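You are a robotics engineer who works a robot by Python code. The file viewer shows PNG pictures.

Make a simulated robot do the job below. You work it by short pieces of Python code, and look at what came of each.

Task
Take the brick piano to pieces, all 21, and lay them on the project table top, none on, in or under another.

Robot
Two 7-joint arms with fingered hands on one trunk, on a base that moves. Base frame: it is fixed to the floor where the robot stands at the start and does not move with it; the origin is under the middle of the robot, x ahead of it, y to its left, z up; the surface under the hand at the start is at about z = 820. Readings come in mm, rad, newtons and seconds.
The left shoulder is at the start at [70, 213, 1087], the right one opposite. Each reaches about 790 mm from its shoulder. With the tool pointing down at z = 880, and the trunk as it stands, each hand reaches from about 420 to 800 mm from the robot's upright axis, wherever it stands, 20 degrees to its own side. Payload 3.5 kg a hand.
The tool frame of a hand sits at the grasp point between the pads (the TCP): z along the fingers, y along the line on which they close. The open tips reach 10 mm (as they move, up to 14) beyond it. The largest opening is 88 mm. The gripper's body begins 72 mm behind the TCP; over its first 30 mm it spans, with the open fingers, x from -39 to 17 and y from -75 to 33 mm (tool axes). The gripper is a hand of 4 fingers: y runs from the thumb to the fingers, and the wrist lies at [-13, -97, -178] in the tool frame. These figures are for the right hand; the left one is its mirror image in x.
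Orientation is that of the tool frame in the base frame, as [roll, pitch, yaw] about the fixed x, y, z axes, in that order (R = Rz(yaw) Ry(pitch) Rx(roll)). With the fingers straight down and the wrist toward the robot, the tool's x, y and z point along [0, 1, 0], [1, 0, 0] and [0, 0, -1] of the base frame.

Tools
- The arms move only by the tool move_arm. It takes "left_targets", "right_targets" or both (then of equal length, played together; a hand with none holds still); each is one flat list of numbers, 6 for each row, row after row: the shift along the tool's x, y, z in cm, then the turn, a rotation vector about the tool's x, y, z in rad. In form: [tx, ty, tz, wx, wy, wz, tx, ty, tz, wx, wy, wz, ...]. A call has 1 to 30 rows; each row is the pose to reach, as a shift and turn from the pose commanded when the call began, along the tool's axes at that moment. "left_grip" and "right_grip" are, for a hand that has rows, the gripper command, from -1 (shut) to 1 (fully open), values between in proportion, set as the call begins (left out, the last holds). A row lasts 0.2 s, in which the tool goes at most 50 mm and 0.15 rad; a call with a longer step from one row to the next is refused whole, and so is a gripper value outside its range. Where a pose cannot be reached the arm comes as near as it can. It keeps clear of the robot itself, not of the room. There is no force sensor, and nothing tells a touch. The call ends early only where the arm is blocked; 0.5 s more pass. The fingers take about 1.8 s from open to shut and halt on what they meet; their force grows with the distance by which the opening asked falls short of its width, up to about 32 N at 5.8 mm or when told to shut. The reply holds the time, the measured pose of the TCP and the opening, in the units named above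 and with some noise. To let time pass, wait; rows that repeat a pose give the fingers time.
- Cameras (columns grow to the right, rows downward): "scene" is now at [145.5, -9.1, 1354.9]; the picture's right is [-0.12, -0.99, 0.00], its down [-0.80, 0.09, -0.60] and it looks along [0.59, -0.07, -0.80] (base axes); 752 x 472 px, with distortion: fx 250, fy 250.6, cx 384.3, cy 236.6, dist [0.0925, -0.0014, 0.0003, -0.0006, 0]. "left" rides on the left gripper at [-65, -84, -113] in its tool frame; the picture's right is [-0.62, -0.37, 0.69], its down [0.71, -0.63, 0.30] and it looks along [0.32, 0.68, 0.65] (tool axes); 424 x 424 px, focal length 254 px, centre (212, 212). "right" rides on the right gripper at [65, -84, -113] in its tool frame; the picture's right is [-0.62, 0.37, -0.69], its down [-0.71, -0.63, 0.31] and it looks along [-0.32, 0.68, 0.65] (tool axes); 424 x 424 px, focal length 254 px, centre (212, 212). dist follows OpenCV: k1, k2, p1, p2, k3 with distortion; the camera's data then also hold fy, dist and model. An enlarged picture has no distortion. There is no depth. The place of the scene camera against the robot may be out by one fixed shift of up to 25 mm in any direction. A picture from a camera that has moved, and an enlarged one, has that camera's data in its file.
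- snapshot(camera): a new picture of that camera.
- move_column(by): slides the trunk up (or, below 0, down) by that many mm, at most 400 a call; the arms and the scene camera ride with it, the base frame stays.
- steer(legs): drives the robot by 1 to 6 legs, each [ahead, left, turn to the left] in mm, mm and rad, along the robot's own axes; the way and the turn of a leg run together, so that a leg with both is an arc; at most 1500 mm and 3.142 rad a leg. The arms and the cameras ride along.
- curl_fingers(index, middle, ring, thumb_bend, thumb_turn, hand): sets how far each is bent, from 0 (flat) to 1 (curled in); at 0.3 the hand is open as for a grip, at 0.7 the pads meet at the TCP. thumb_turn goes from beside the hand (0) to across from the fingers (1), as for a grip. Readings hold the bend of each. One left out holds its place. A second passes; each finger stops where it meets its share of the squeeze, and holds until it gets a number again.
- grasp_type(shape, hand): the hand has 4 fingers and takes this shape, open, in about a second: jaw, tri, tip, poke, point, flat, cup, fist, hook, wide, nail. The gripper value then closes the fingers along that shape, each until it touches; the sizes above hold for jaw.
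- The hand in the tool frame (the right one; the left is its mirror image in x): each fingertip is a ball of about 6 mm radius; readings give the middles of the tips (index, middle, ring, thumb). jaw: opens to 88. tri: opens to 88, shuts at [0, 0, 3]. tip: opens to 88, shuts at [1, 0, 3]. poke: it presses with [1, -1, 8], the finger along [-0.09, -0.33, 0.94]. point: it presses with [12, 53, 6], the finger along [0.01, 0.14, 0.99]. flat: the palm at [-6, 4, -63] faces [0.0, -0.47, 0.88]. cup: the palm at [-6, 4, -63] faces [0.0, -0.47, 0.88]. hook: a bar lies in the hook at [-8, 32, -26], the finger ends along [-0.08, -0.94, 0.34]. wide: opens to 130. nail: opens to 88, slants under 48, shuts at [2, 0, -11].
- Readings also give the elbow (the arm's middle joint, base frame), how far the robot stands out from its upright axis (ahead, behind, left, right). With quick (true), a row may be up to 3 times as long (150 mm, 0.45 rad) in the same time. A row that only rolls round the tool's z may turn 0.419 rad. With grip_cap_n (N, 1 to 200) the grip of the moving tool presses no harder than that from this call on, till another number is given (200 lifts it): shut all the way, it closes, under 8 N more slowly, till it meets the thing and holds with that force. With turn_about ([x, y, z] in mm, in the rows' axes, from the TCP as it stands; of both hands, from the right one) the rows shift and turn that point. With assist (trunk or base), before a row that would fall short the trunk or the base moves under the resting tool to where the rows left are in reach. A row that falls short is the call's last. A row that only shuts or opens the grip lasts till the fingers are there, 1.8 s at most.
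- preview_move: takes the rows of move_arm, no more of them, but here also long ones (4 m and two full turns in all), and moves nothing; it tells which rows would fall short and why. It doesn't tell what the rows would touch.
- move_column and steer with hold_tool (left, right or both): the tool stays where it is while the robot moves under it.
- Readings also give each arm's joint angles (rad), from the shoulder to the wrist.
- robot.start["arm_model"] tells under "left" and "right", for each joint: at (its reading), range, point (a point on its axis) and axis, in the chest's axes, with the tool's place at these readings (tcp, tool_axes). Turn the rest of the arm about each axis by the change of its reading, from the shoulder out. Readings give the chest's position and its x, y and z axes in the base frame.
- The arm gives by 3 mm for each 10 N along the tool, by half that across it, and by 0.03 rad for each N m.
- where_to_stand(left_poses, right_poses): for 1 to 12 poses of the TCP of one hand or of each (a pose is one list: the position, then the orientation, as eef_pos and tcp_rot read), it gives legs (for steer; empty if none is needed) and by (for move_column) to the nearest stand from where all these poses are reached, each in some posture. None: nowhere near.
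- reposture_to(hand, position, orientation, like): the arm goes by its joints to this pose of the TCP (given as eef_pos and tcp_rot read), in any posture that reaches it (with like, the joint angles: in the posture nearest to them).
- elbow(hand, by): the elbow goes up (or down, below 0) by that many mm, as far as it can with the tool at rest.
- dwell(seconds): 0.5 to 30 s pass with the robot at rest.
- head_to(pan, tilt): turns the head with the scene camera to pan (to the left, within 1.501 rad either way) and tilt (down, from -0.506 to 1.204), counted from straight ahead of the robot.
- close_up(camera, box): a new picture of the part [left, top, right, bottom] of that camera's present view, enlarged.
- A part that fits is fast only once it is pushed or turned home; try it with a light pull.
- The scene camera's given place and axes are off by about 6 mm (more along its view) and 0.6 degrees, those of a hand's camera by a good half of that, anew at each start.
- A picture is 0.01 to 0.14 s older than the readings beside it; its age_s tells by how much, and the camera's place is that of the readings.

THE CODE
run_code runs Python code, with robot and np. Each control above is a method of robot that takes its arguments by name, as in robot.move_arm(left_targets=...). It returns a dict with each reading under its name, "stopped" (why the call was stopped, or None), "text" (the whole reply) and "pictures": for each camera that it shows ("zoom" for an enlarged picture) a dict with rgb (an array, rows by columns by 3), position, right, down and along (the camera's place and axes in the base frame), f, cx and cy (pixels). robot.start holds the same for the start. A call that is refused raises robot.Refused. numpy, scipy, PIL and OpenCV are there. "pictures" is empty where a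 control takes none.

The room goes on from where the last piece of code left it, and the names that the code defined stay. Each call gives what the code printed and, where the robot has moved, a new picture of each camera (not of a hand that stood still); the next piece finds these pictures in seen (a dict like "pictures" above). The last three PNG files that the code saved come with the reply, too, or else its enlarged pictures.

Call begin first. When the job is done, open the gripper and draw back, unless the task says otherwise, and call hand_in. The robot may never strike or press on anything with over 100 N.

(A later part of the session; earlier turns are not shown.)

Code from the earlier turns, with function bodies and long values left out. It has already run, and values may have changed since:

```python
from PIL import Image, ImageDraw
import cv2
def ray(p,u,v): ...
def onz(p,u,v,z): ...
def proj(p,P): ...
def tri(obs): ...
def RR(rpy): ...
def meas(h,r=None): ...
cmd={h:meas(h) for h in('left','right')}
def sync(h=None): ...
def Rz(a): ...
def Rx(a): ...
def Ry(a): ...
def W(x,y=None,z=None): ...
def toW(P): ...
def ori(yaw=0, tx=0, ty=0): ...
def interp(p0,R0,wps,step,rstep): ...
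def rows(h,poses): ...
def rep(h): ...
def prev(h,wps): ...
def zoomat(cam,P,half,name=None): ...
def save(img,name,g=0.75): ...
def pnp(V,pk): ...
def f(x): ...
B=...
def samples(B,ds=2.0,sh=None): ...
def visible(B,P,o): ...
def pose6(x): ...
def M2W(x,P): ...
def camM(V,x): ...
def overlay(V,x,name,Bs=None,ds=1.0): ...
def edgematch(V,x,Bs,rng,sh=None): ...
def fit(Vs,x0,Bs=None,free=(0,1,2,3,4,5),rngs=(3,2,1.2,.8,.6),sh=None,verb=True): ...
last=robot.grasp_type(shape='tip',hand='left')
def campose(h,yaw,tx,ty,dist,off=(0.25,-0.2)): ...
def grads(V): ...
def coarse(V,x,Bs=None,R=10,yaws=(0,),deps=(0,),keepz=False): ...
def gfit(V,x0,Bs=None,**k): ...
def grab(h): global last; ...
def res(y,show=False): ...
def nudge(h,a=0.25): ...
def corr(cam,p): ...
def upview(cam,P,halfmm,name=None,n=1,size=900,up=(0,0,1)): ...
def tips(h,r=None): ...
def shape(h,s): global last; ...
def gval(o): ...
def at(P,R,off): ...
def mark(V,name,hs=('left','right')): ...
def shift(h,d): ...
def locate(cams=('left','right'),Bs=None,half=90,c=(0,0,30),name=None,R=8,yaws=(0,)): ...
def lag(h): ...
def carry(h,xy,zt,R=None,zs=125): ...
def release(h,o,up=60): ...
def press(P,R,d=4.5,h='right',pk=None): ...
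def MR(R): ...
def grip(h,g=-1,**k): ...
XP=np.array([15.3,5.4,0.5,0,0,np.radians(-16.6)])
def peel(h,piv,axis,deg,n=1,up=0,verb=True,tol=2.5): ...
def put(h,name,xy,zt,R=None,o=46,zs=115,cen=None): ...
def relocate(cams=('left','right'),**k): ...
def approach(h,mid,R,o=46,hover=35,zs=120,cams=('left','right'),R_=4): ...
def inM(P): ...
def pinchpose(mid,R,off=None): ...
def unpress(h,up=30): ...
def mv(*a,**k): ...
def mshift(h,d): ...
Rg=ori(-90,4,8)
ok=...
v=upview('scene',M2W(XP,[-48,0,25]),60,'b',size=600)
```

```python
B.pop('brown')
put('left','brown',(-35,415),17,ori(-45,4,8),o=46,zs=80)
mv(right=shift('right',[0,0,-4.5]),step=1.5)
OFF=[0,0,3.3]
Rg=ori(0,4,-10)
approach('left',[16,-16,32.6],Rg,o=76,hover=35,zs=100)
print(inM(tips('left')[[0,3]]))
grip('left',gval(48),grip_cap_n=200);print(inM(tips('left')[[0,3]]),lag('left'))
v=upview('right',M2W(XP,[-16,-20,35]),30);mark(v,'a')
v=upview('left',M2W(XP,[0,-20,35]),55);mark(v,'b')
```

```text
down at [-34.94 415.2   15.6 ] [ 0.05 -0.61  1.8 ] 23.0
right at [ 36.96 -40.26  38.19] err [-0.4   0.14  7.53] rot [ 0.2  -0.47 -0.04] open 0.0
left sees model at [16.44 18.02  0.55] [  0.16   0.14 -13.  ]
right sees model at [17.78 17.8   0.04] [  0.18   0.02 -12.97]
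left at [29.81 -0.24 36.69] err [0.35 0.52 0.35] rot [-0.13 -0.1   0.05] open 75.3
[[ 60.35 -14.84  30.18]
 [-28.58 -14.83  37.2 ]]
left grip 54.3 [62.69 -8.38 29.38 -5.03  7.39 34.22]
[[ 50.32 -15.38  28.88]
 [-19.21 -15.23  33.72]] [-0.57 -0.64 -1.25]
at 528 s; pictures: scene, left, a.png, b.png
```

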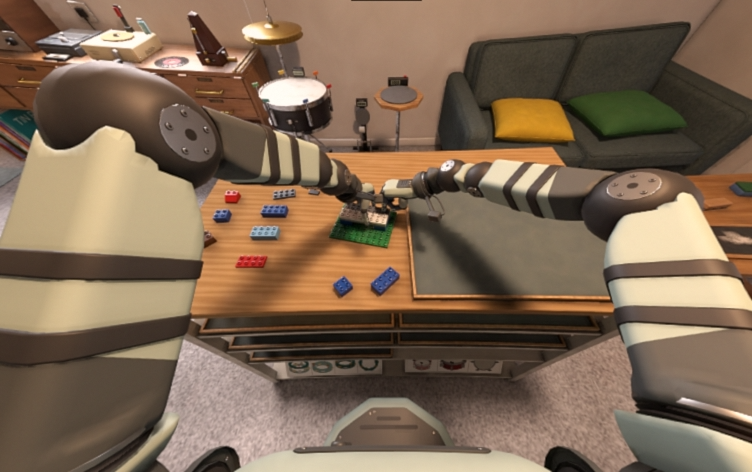

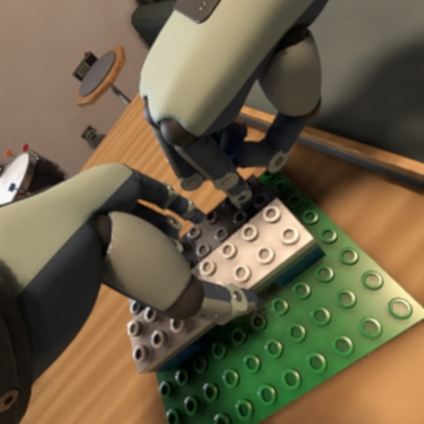

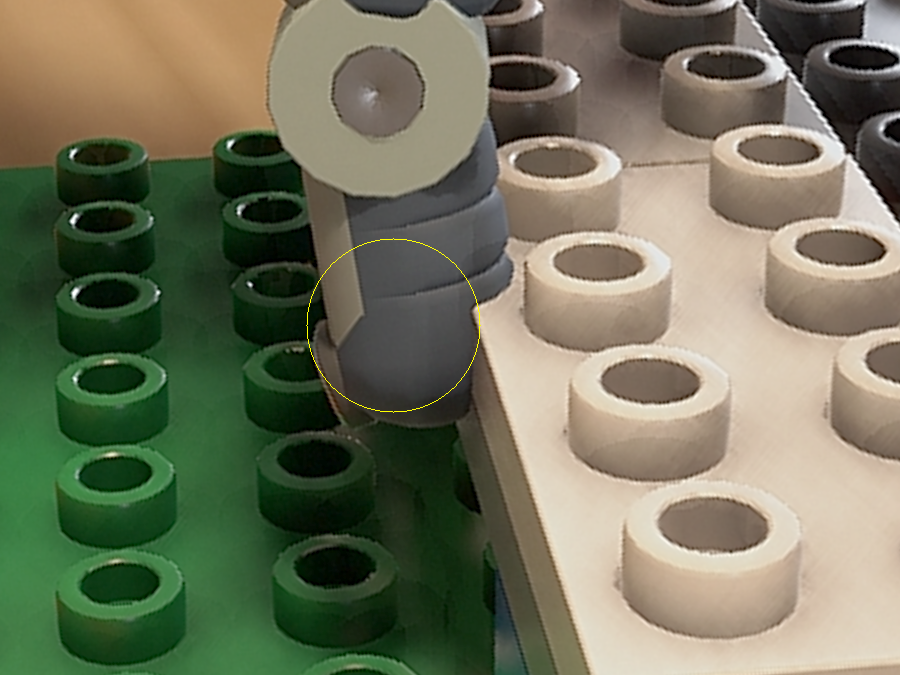

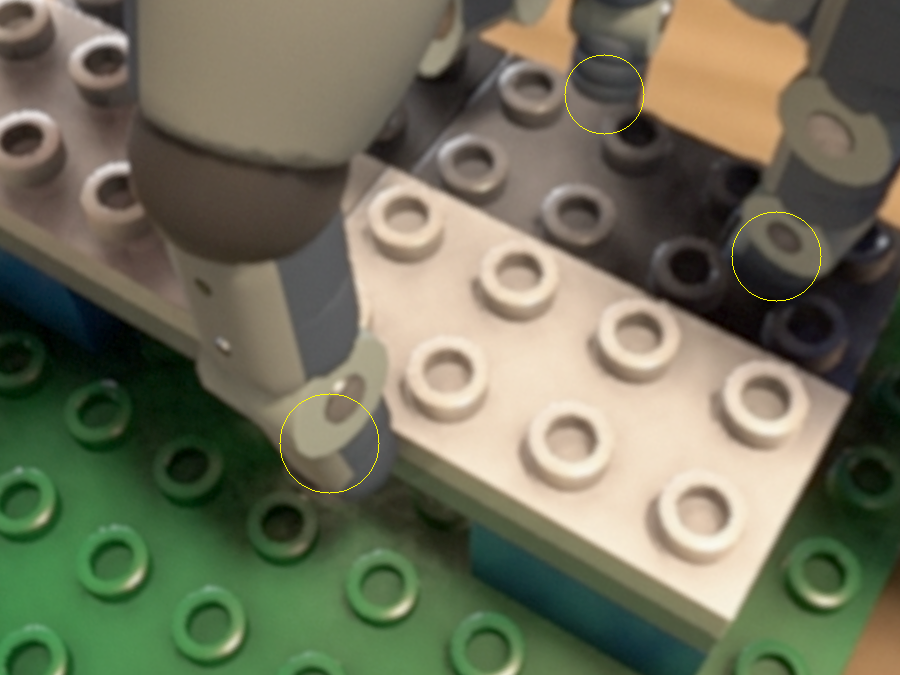

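```python
ok=peel('left',[51,-16,29],[0,1,0],4,1,up=2.0,tol=5)
v=upview('right',M2W(XP,[-12,-30,35]),40);mark(v,'a')
v=upview('left',M2W(XP,[0,-20,35]),55);mark(v,'b')
```

```text
lag [ 1.33  0.25 -1.66] other [ 1.68 -1.12  7.63] open 54.4 [ -0.2  34.8   2.5   0.6 -34.8   3.2]
at 529 s; pictures: scene, left, a.png, b.png
```

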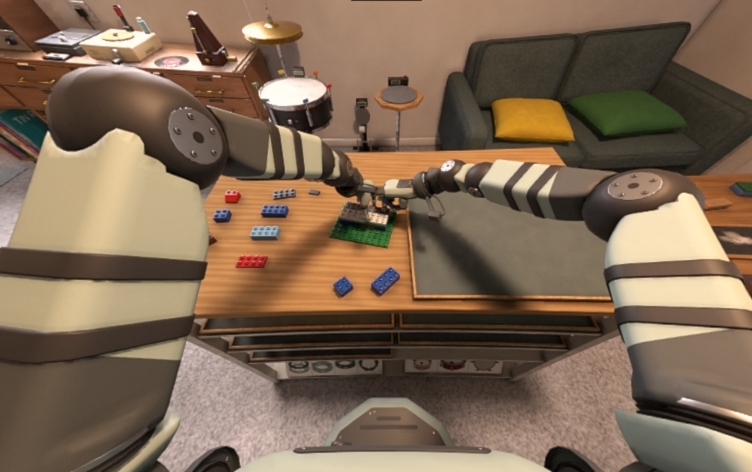

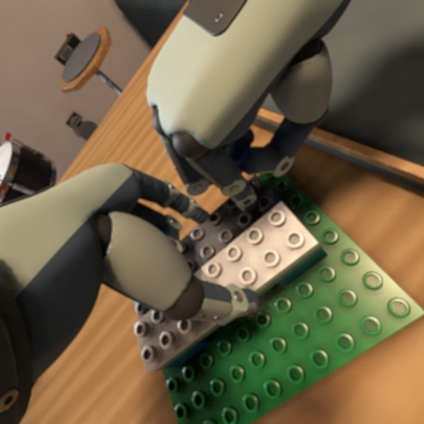

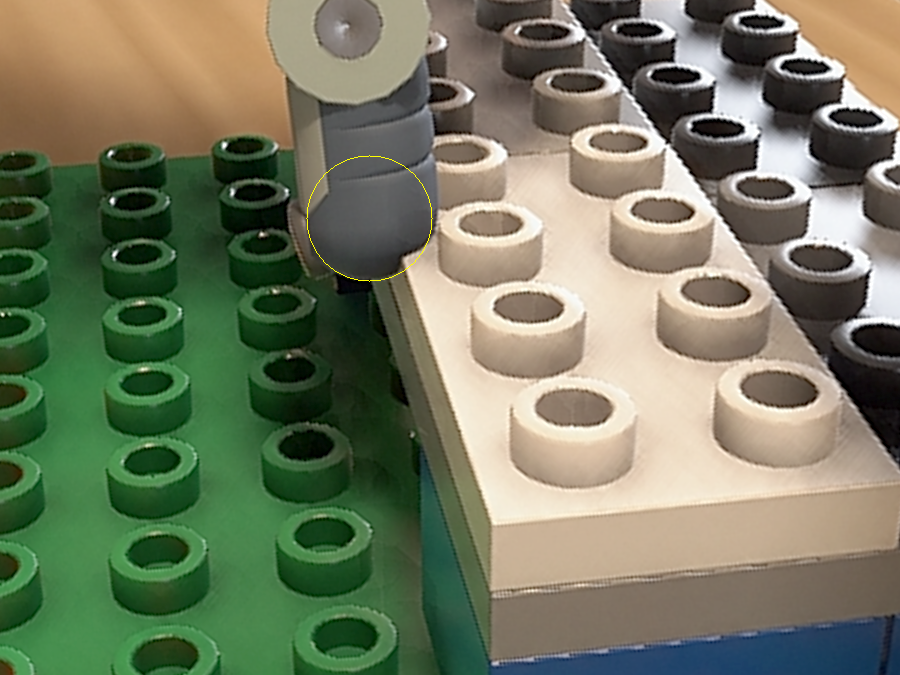

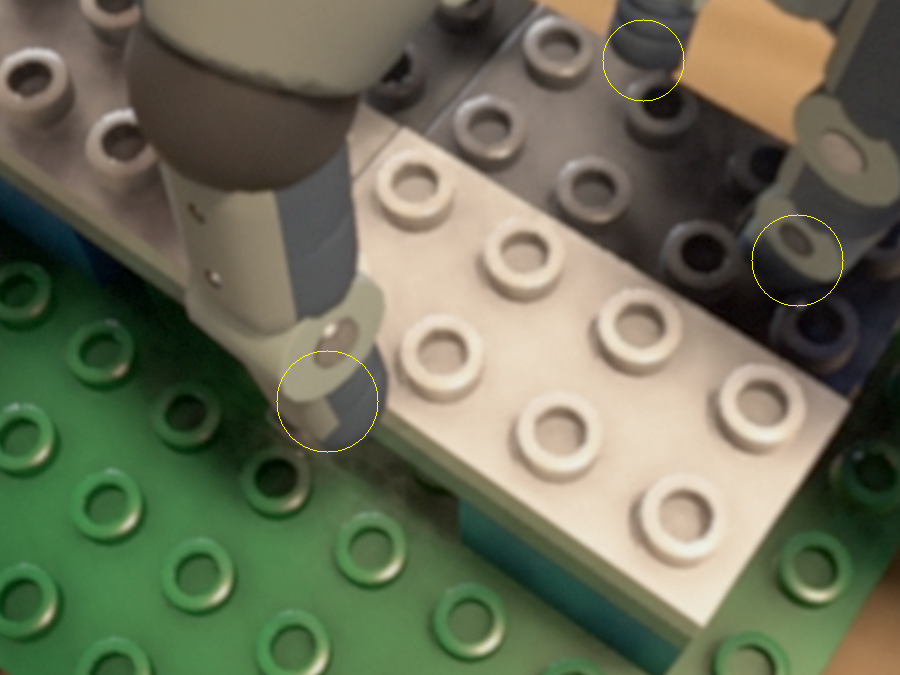

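```python
mv(lg=gval(76),quiet=True);mv(lg=gval(76),hold=1,quiet=True)
mv(right=shift('right',[0,0,3]),quiet=True)
mv(left=shift('left',[0,0,25]),quiet=True,step=10)
approach('left',[16,48,27],ori(0,-1,0),o=76,hover=35,zs=70)
def truelag(h,c=(0,20,25)):
    V=upview(h,M2W(XP,c),70,None,size=700);x=fit(V,coarse(V,XP,R=3),free=(0,1,2,3,4,5),rngs=(1,.8,.6),verb=False)
    p=cmd[h][0];R,t=pose6(x);q=(toW(meas(h)[0])-t)@R
    return q-inM(toW(p))
l0=truelag('left');print('free',l0)
grip('left',gval(48));print('grip',truelag('left')-l0)
for i in range(3):
    mv(left=shift('left',[0,0,-3.5]),quiet=True);print(i,truelag('left')-l0,lag('left'),last['left_opening'],last['time_s'])
for i in range(2):
    last=robot.dwell(seconds=2);print('dw',truelag('left')-l0,lag('left'))
v=upview('left',M2W(XP,[0,40,25]),55);mark(v,'b')
mv(lg=gval(76),quiet=True);mv(lg=gval(76),hold=1,quiet=True) if False else None
```

```text
left sees model at [17.53 19.77  0.62] [  0.26  -0.14 -13.15]
right sees model at [17.47 19.32  0.68] [  0.18  -0.02 -13.15]
left at [44.4  60.95 30.49] err [ 0.46 -1.7  -0.3 ] rot [ 0.11 -0.03  0.21] open 76.6
free [ 0.72 -0.96 -0.55]
left grip 52.5 [79.08 56.5  28.35 10.83 70.32 27.66]
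grip [-0.48  0.17  0.8 ]
0 [-0.2  -0.53  4.07] [-0.49 -2.57  3.4 ] 53.9 538.9
1 [-2.08  3.21  7.2 ] [-0.37  1.65  6.4 ] 51.9 539.5
2 [0.95 2.81 8.29] [2.39 0.83 7.7 ] 52.8 540.2
dw [-0.15  2.22  6.9 ] [1.42 0.36 6.8 ]
dw [-1.68  0.57  5.28] [-0.67 -1.28  5.4 ]
at 546 s; pictures: scene, left, b.png
```

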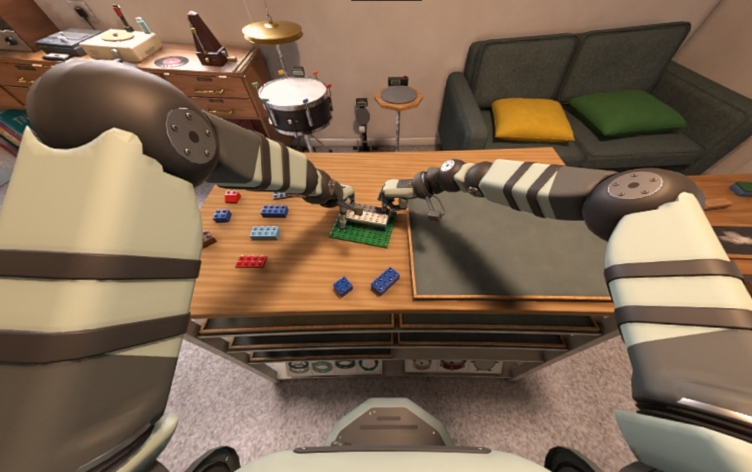

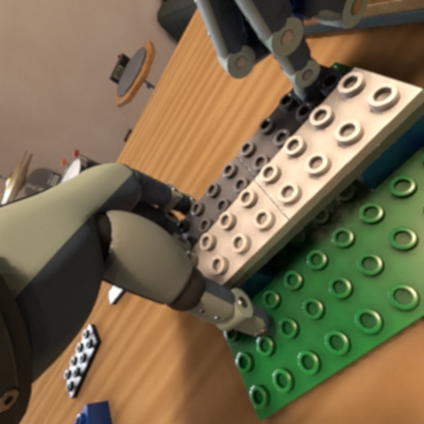

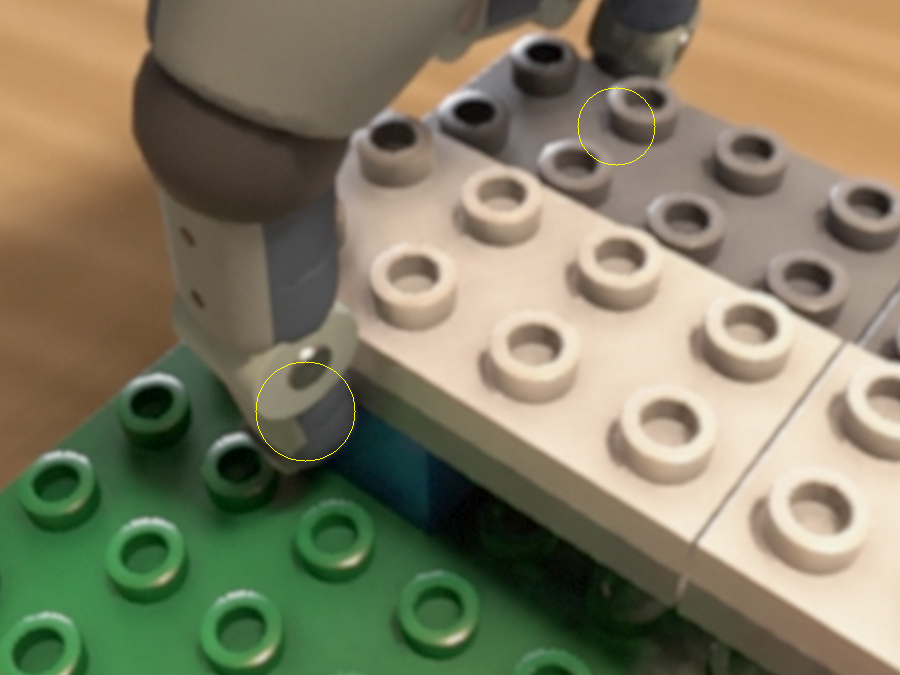

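```python
mv(left=[shift('left',[0,0,15]),shift('left',[0,0,55])],step=12,quiet=True);nudge('left')
shape('left','nail');mv(lg=gval(44),quiet=True);mv(lg=gval(44),quiet=True);print(last['left_fingertips'])
mv(right=shift('right',[0,0,-3]),quiet=True)
OFF=[-1.2,0,-11.0]
Rg=ori(0,-11,-8)
approach('left',[0,-16,40.7],Rg,o=44,hover=25,zs=80)
print(inM(tips('left')[[0,3]]),lag('left'))
v=upview('right',M2W(XP,[0,-16,37]),36);mark(v,'a')
grip('left',gval(18),grip_cap_n=25);print(inM(tips('left')[[0,3]]),lag('left'))
v=upview('right',M2W(XP,[0,-16,37]),36);mark(v,'b')
v=upview('left',M2W(XP,[0,-16,37]),40);mark(v,'c')
```

```text
[[-0.5, 28.9, -11.3], [8.2, -2.8, -39.1], [20.3, -6.6, -47.1], [-0.6, -28.3, -10.8]]
left sees model at [16.62 18.31  0.98] [ -0.06   0.23 -13.47]
right sees model at [18.14 16.95  0.77] [  0.15  -0.01 -13.44]
left at [16.04  1.85 29.59] err [ 0.41  0.61 -0.75] rot [-0.16  0.06  0.16] open 43.5
[[ 28.59 -14.45  45.65]
 [-27.47 -14.81  34.28]] [ 0.41  0.61 -0.75]
left grip 25.6 [32.41 -2.68 42.94 -5.78  6.92 37.47]
[[ 19.34 -16.25  42.44]
 [-20.04 -15.81  36.97]] [ 0.61  0.62 -0.65]
at 557 s; pictures: scene, left, a.png, b.png, c.png
```

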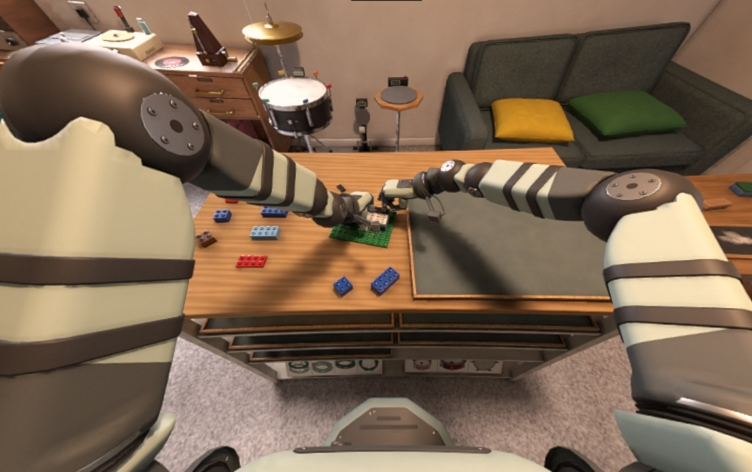

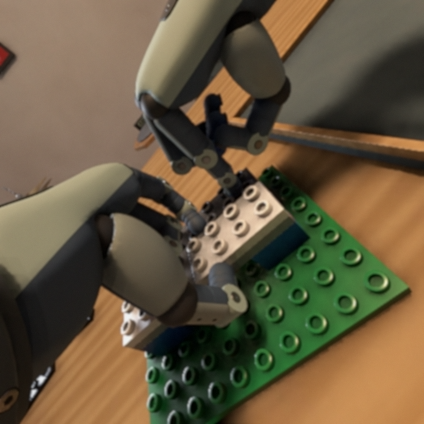

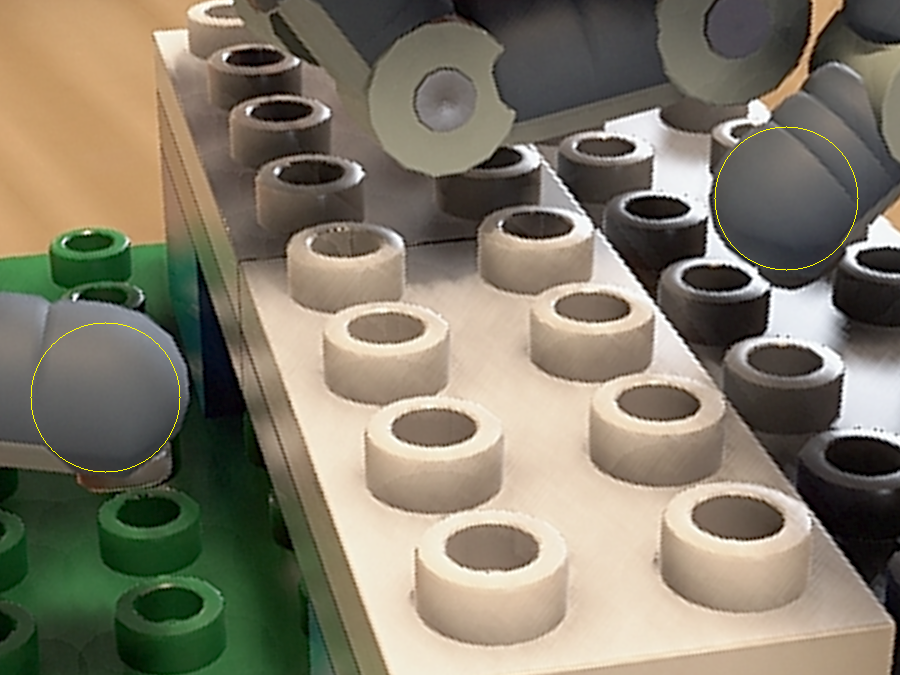

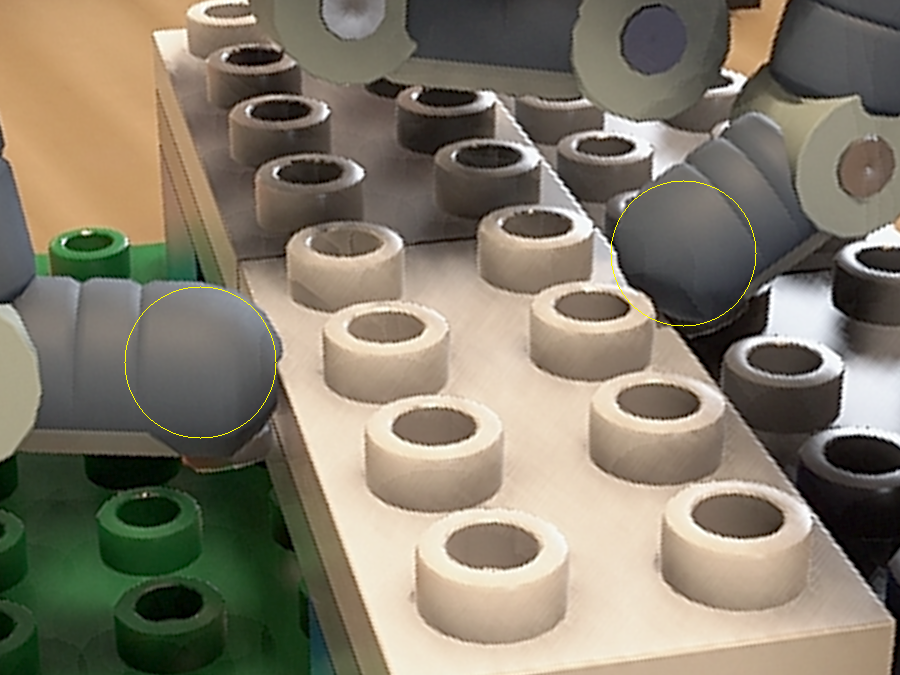

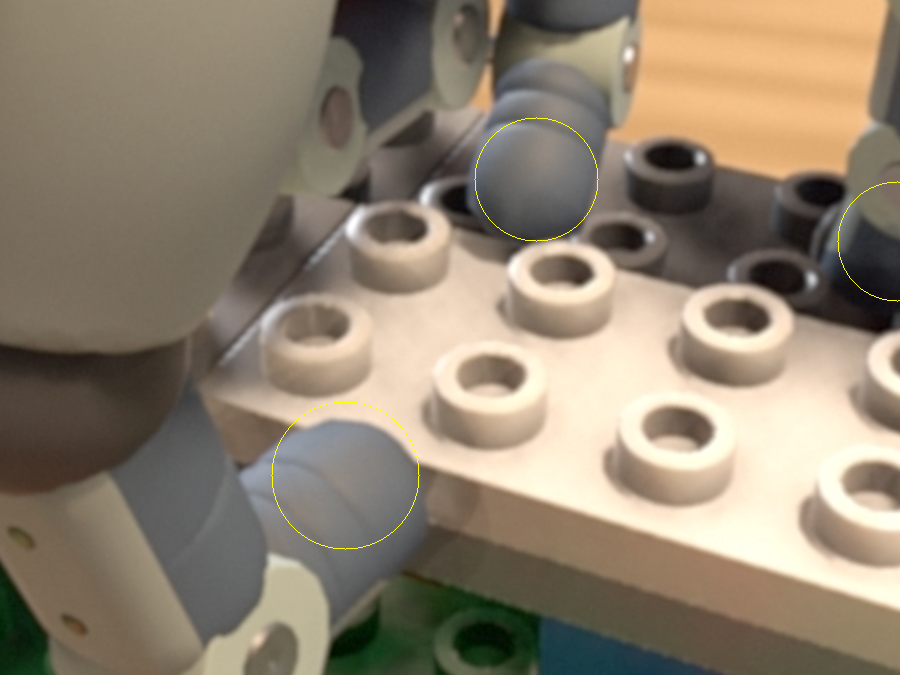

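```python
ok=peel('left',[18,-16,34],[0,1,0],7,1,up=0.5,tol=5)
v=upview('right',M2W(XP,[0,-25,37]),36);mark(v,'a')
v=upview('left',M2W(XP,[0,-16,37]),40);mark(v,'c')
```

```text
lag [-0.33  0.65 -0.62] other [-0.05 -0.64  8.13] open 25.2 [ -1.4  17.7 -10.3  -2.2 -21.7 -10.1]
at 557 s; pictures: scene, left, a.png, c.png
```

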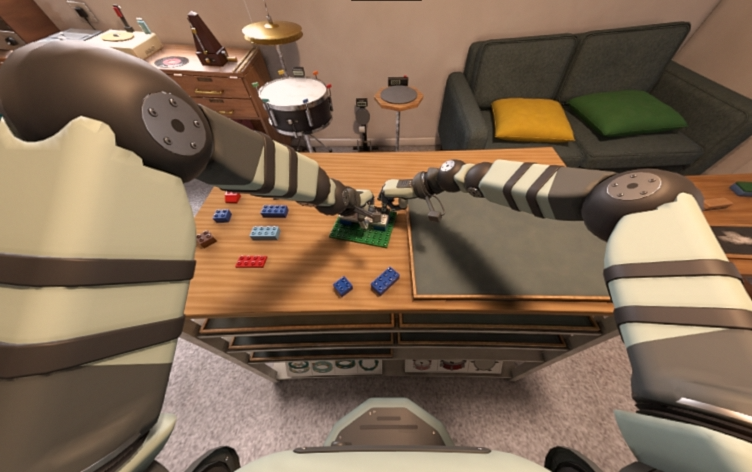

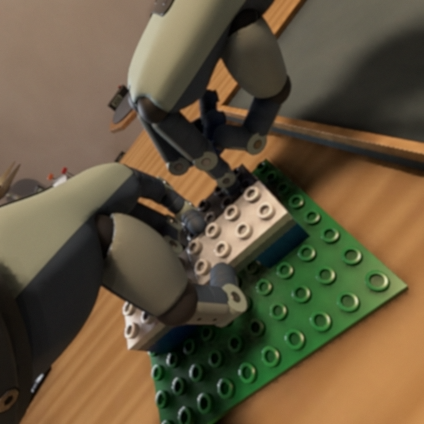

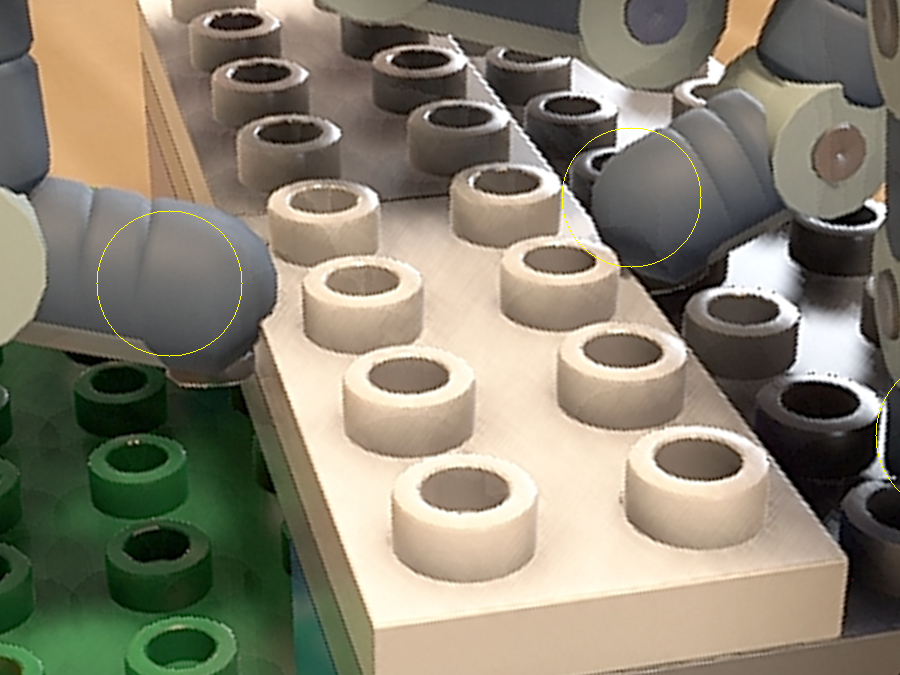

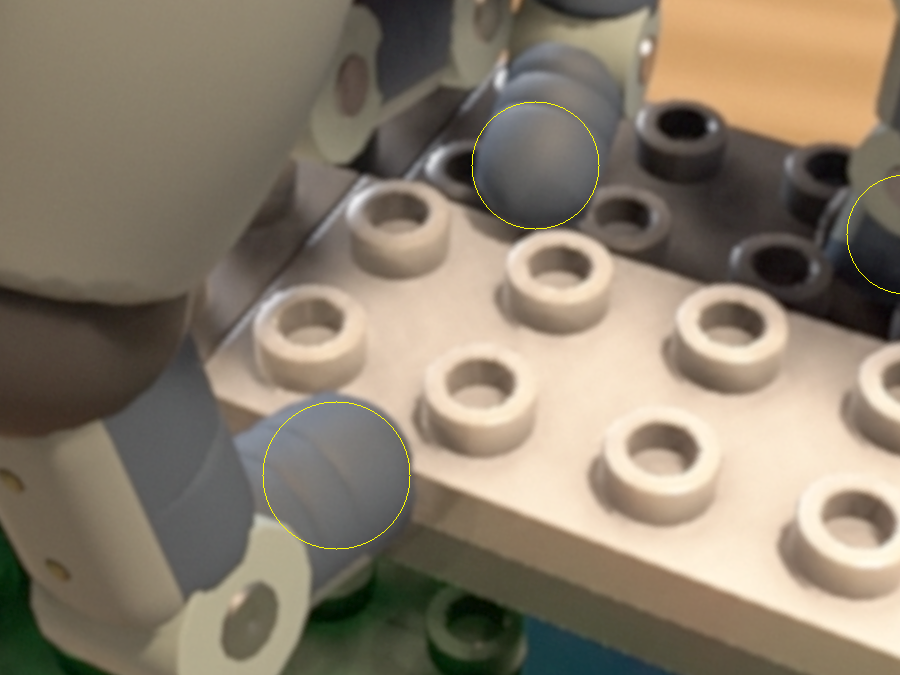

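```python
V=upview('right',M2W(XP,[0,-20,30]),70,None,size=700);xr=fit(V,coarse(V,XP,R=3),rngs=(1,.8,.6))
v=upview('right',M2W(xr,[-18,-16,35]),14,None)
im=(255*(v['rgb']/255.)**.75).astype(np.uint8).copy()
for z in(25.6,32,38.4):
    u=proj(v,M2W(xr,[-16,-16,z]));cv2.circle(im,(int(u[0]),int(u[1])),4,(255,0,0),-1)
Image.fromarray(im).save('a.png')
```

```text
fit [18.28 16.93  0.88] [  0.16  -0.02 -13.44] n 1346 med 0.122
at 557 s; pictures: a.png
```

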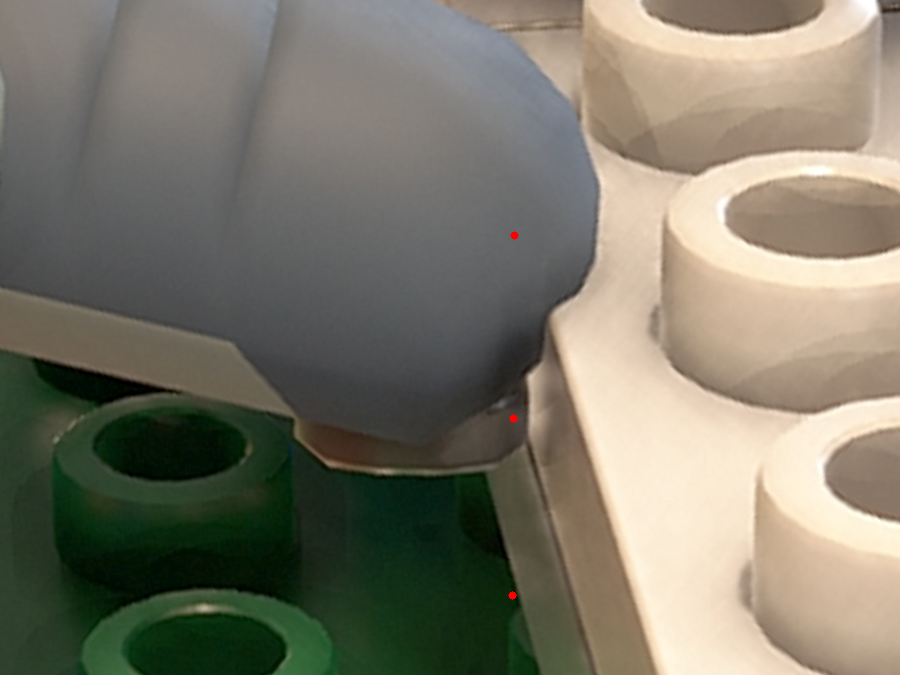

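```python
print(inM(tips('left')[[0,3]]))
ok=peel('left',[18,-16,34],[0,1,0],1.5,1,up=1.5,tol=5)
print(inM(tips('left')[[0,3]]))
def nailview(name,P=[-18,-16,35],hw=14):
    v=upview('right',M2W(xr,P),hw,None,size=700)
    im=(255*(v['rgb']/255.)**.75).astype(np.uint8).copy()
    for z in(25.6,32,38.4):
        u=proj(v,M2W(xr,[-16,P[1],z]));cv2.circle(im,(int(u[0]),int(u[1])),4,(255,0,0),-1)
    Image.fromarray(im).save(name+'.png')
nailview('a')
v=upview('right',M2W(XP,[0,-25,37]),36,'b',size=700)
```

```text
[[ 18.12 -15.83  43.4 ]
 [-21.17 -16.48  40.33]]
lag [-0.29  0.74 -2.04] other [ 0.03 -0.33  8.13] open 24.6 [ -1.4  17.7 -10.3  -2.2 -21.7 -10.1]
[[ 18.45 -15.77  43.36]
 [-20.91 -16.36  41.53]]
at 558 s; pictures: scene, a.png, b.png
```

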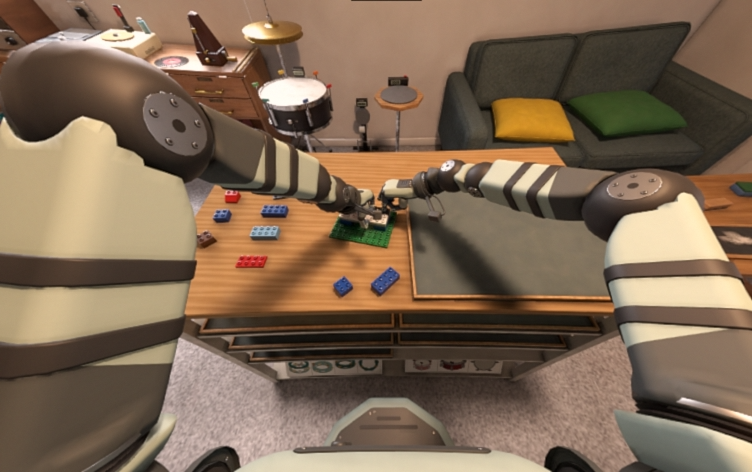

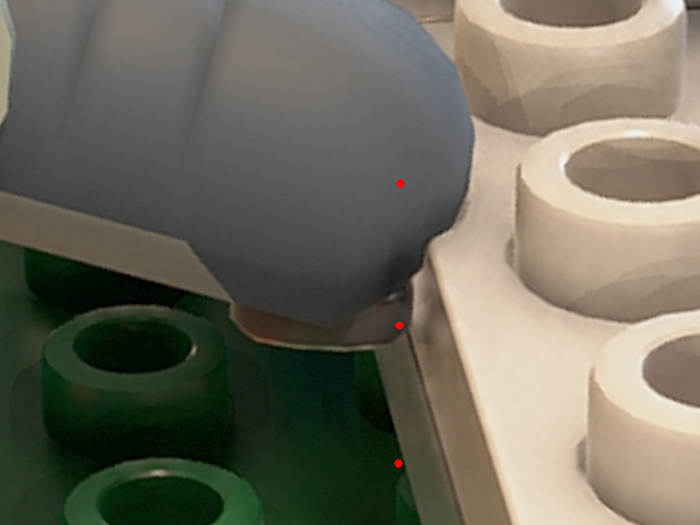

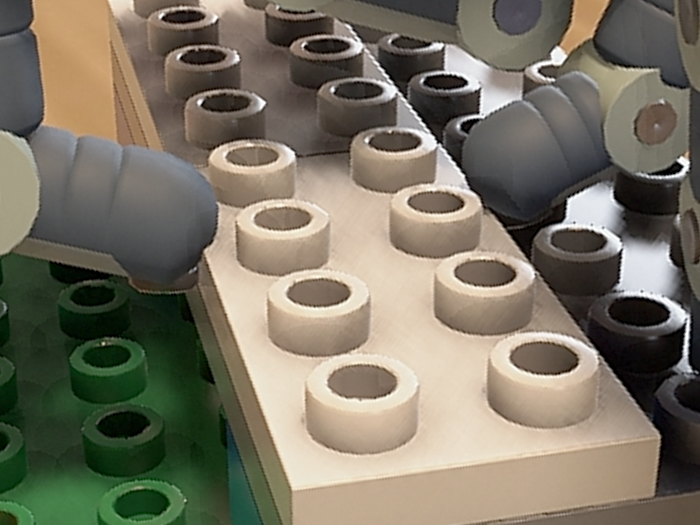

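```python
ok=peel('left',[18,-16,34],[0,1,0],2,1,up=1.5,tol=5)
print(inM(tips('left')[[0,3]]))
nailview('a')
v=upview('right',M2W(XP,[0,-25,37]),36,'b',size=700)
```

```text
lag [-0.19  0.35 -4.71] other [ 0.13 -0.32  8.13] open 24.4 [ -1.4  17.7 -10.3  -2.2 -21.7 -10.1]
[[ 19.06 -15.99  42.12]
 [-20.34 -16.7   41.74]]
at 558 s; pictures: scene, a.png, b.png
```

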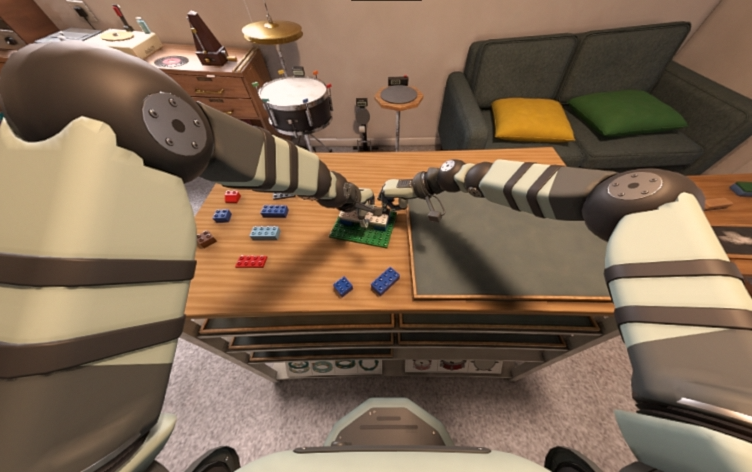

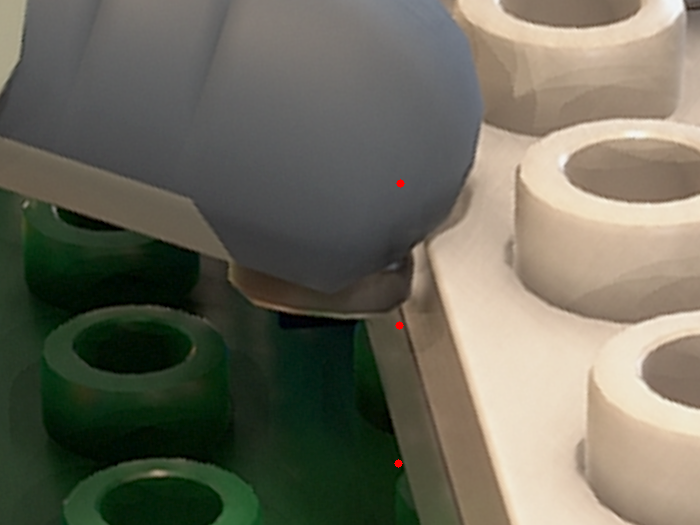

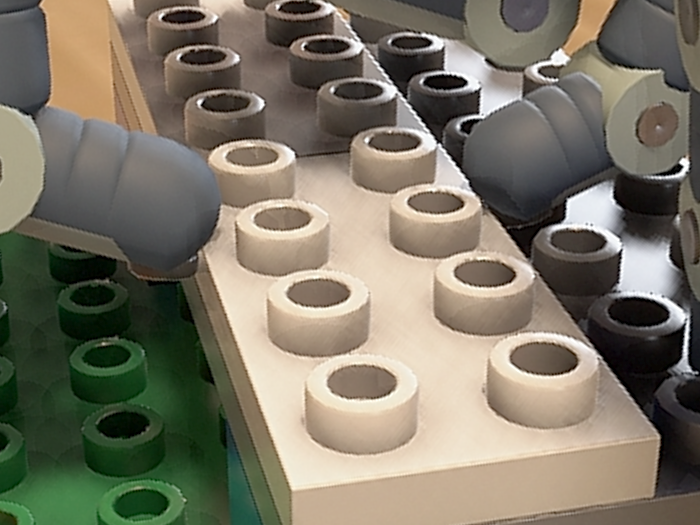

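```python
mv(left=shift('left',[0,0,-3]),lg=gval(44),quiet=True,grip_cap_n=200);mv(lg=gval(44),quiet=True)
mv(left=shift('left',[0,0,15]),quiet=True,step=8);nudge('left')
mv(right=shift('right',[0,0,-2]),quiet=True)
Rg=ori(0,-7,-5)
approach('left',[0,-8,41.8],Rg,o=42,hover=12,zs=50)
grip('left',gval(14));print(inM(tips('left')[[0,3]]),lag('left'))
V=upview('right',M2W(XP,[0,-20,30]),70,None,size=700);xr=fit(V,coarse(V,XP,R=3),rngs=(1,.8,.6))
nailview('a',[-18,-8,35])
v=upview('right',M2W(XP,[0,-16,37]),36,'b',size=700)
v=upview('left',M2W(XP,[0,-16,37]),40,'c',size=700)
```

```text
left sees model at [16.81 18.94  1.18] [ -0.02   0.27 -13.44]
right sees model at [18.54 18.89  0.14] [  0.16   0.06 -13.44]
left at [16.48 11.9  30.79] err [-0.7   0.85 -0.52] rot [ 0.15  0.2  -0.17] open 42.8
left grip 23.1 [33.68  4.99 43.45 -3.69 15.73 40.69]
[[ 18.81  -9.82  42.95]
 [-20.03  -8.06  40.19]] [ 0.11 -0.8   0.78]
fit [18.55 18.99  0.2 ] [  0.18   0.04 -13.39] n 1369 med 0.121
at 566 s; pictures: scene, left, a.png, b.png, c.png
```

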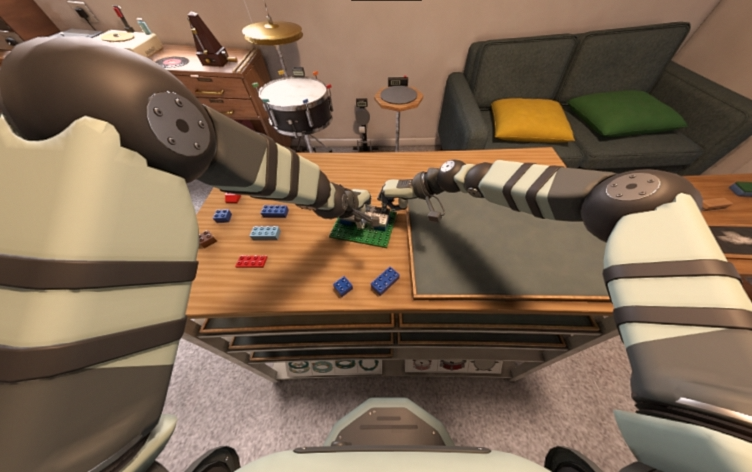

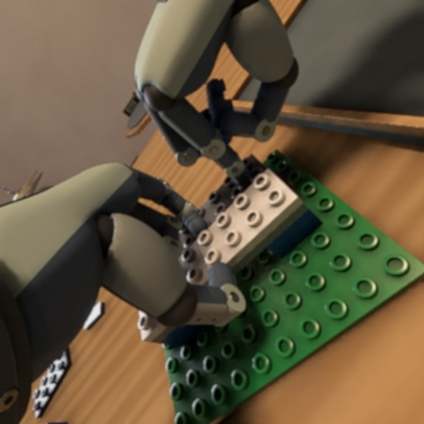

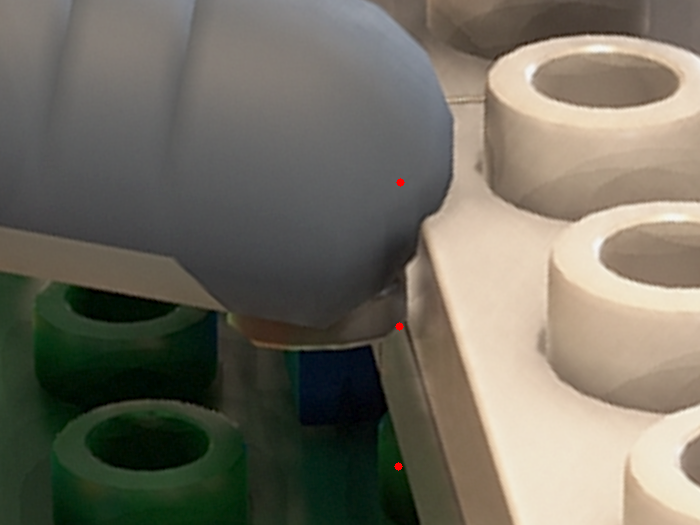

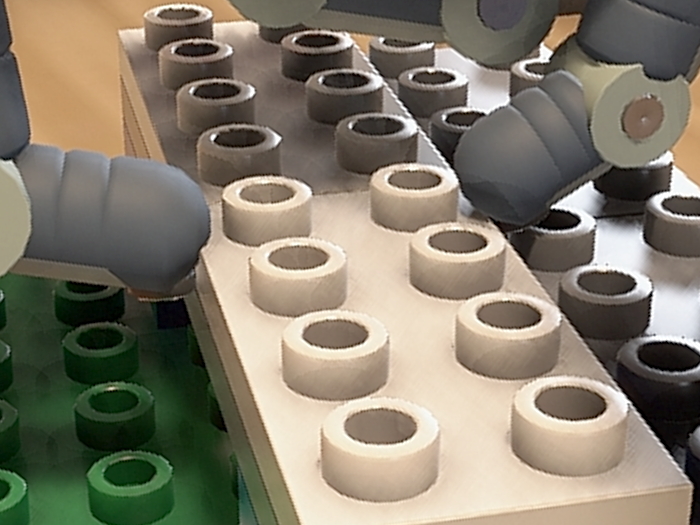

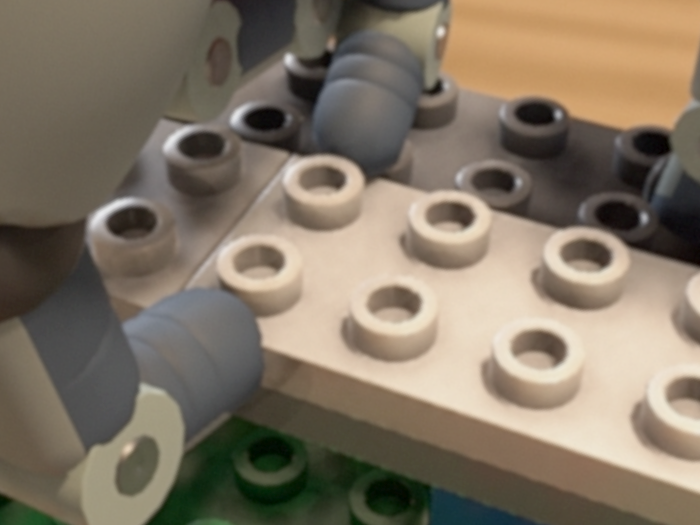

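```python
ok=peel('left',[0,-64,32],[1,0,0],3,1,up=4.2,tol=5)
print(inM(tips('left')[[0,3]]))
v=upview('right',M2W(XP,[0,-16,37]),36,'b',size=700)
v=upview('left',M2W(XP,[0,-16,37]),45,'c',size=700)
```

```text
lag [-0.78  0.56 -3.57] other [ 0.73  1.22 11.33] open 20.8 [ -1.7  17.3  -7.8  -0.5 -21.5 -10.5]
[[ 16.72  -8.83  44.23]
 [-22.12  -7.46  42.31]]
at 567 s; pictures: scene, b.png, c.png
```

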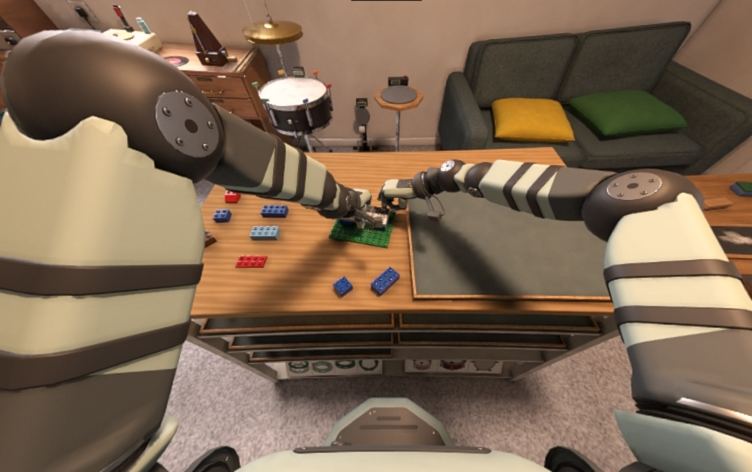

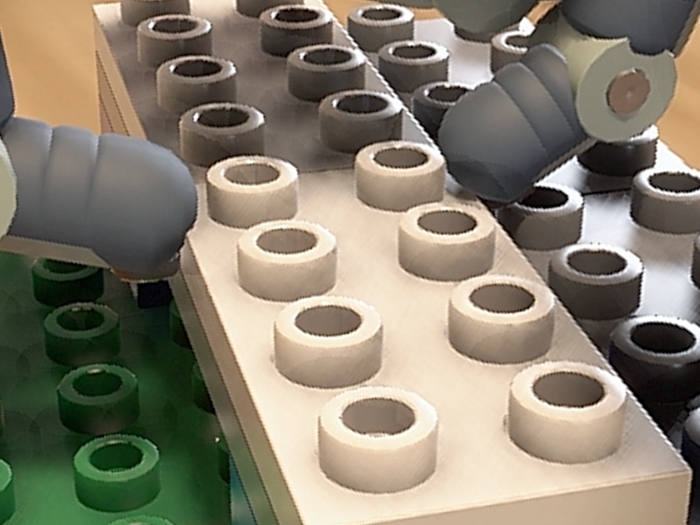

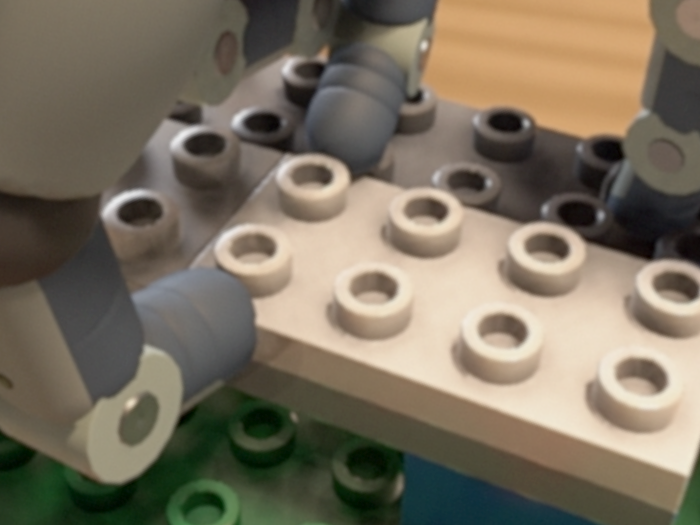

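```python
ok=peel('left',[0,-64,32],[1,0,0],1,1,up=2.3,tol=5)
print(inM(tips('left')[[0,3]]))
v=upview('right',M2W(XP,[0,-16,37]),36,'b',size=700)
v=upview('left',M2W(XP,[0,-16,37]),45,'c',size=700)
```

```text
lag [ 0.44 -0.65 -3.35] other [ 1.54 -0.53 12.63] open 20.4 [ -1.7  17.3  -7.8  -2.  -21.1  -9.6]
[[ 18.17 -10.09  47.72]
 [-20.18 -10.02  44.97]]
at 567 s; pictures: scene, b.png, c.png
```

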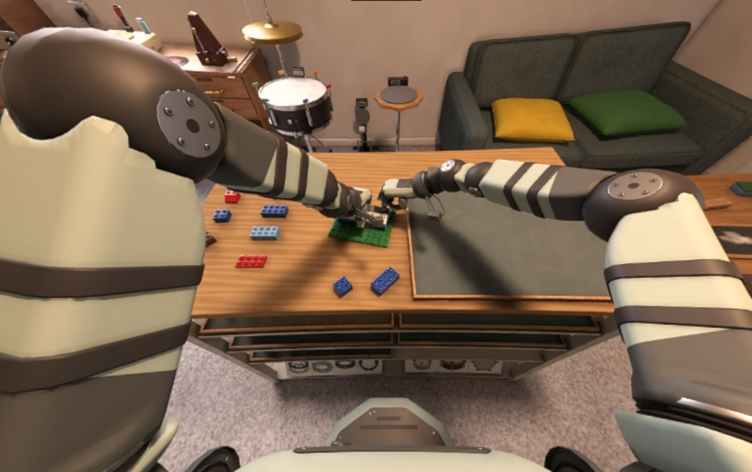

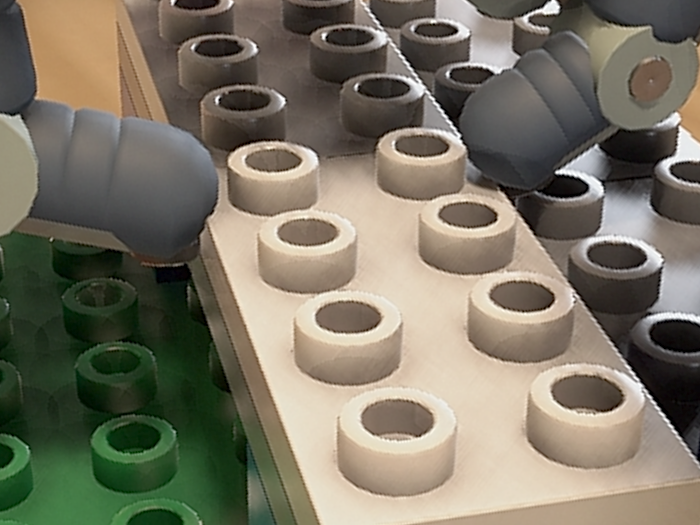

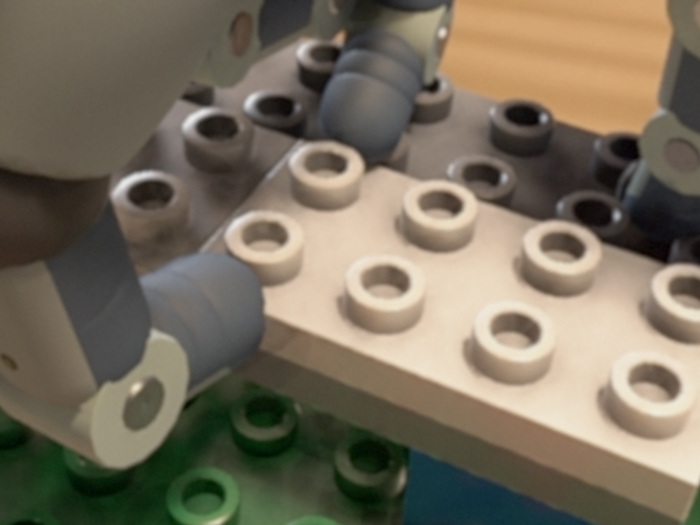

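```python
v=upview('left',M2W(XP,[-16,-30,33]),40,'a',size=800)
V=upview('right',M2W(XP,[0,-20,30]),70,None,size=700);x=fit(V,coarse(V,XP,R=5),rngs=(2,1.5,1,.8,.6))
v=upview('right',M2W(x,[-10,-10,36]),18,'b',size=700)
v=upview('right',M2W(x,[5,-55,28]),45,'c',size=700)
```

```text
fit [19.98 19.5   1.82] [  0.8   -0.09 -12.81] n 1196 med 0.134
at 567 s; pictures: a.png, b.png, c.png
```

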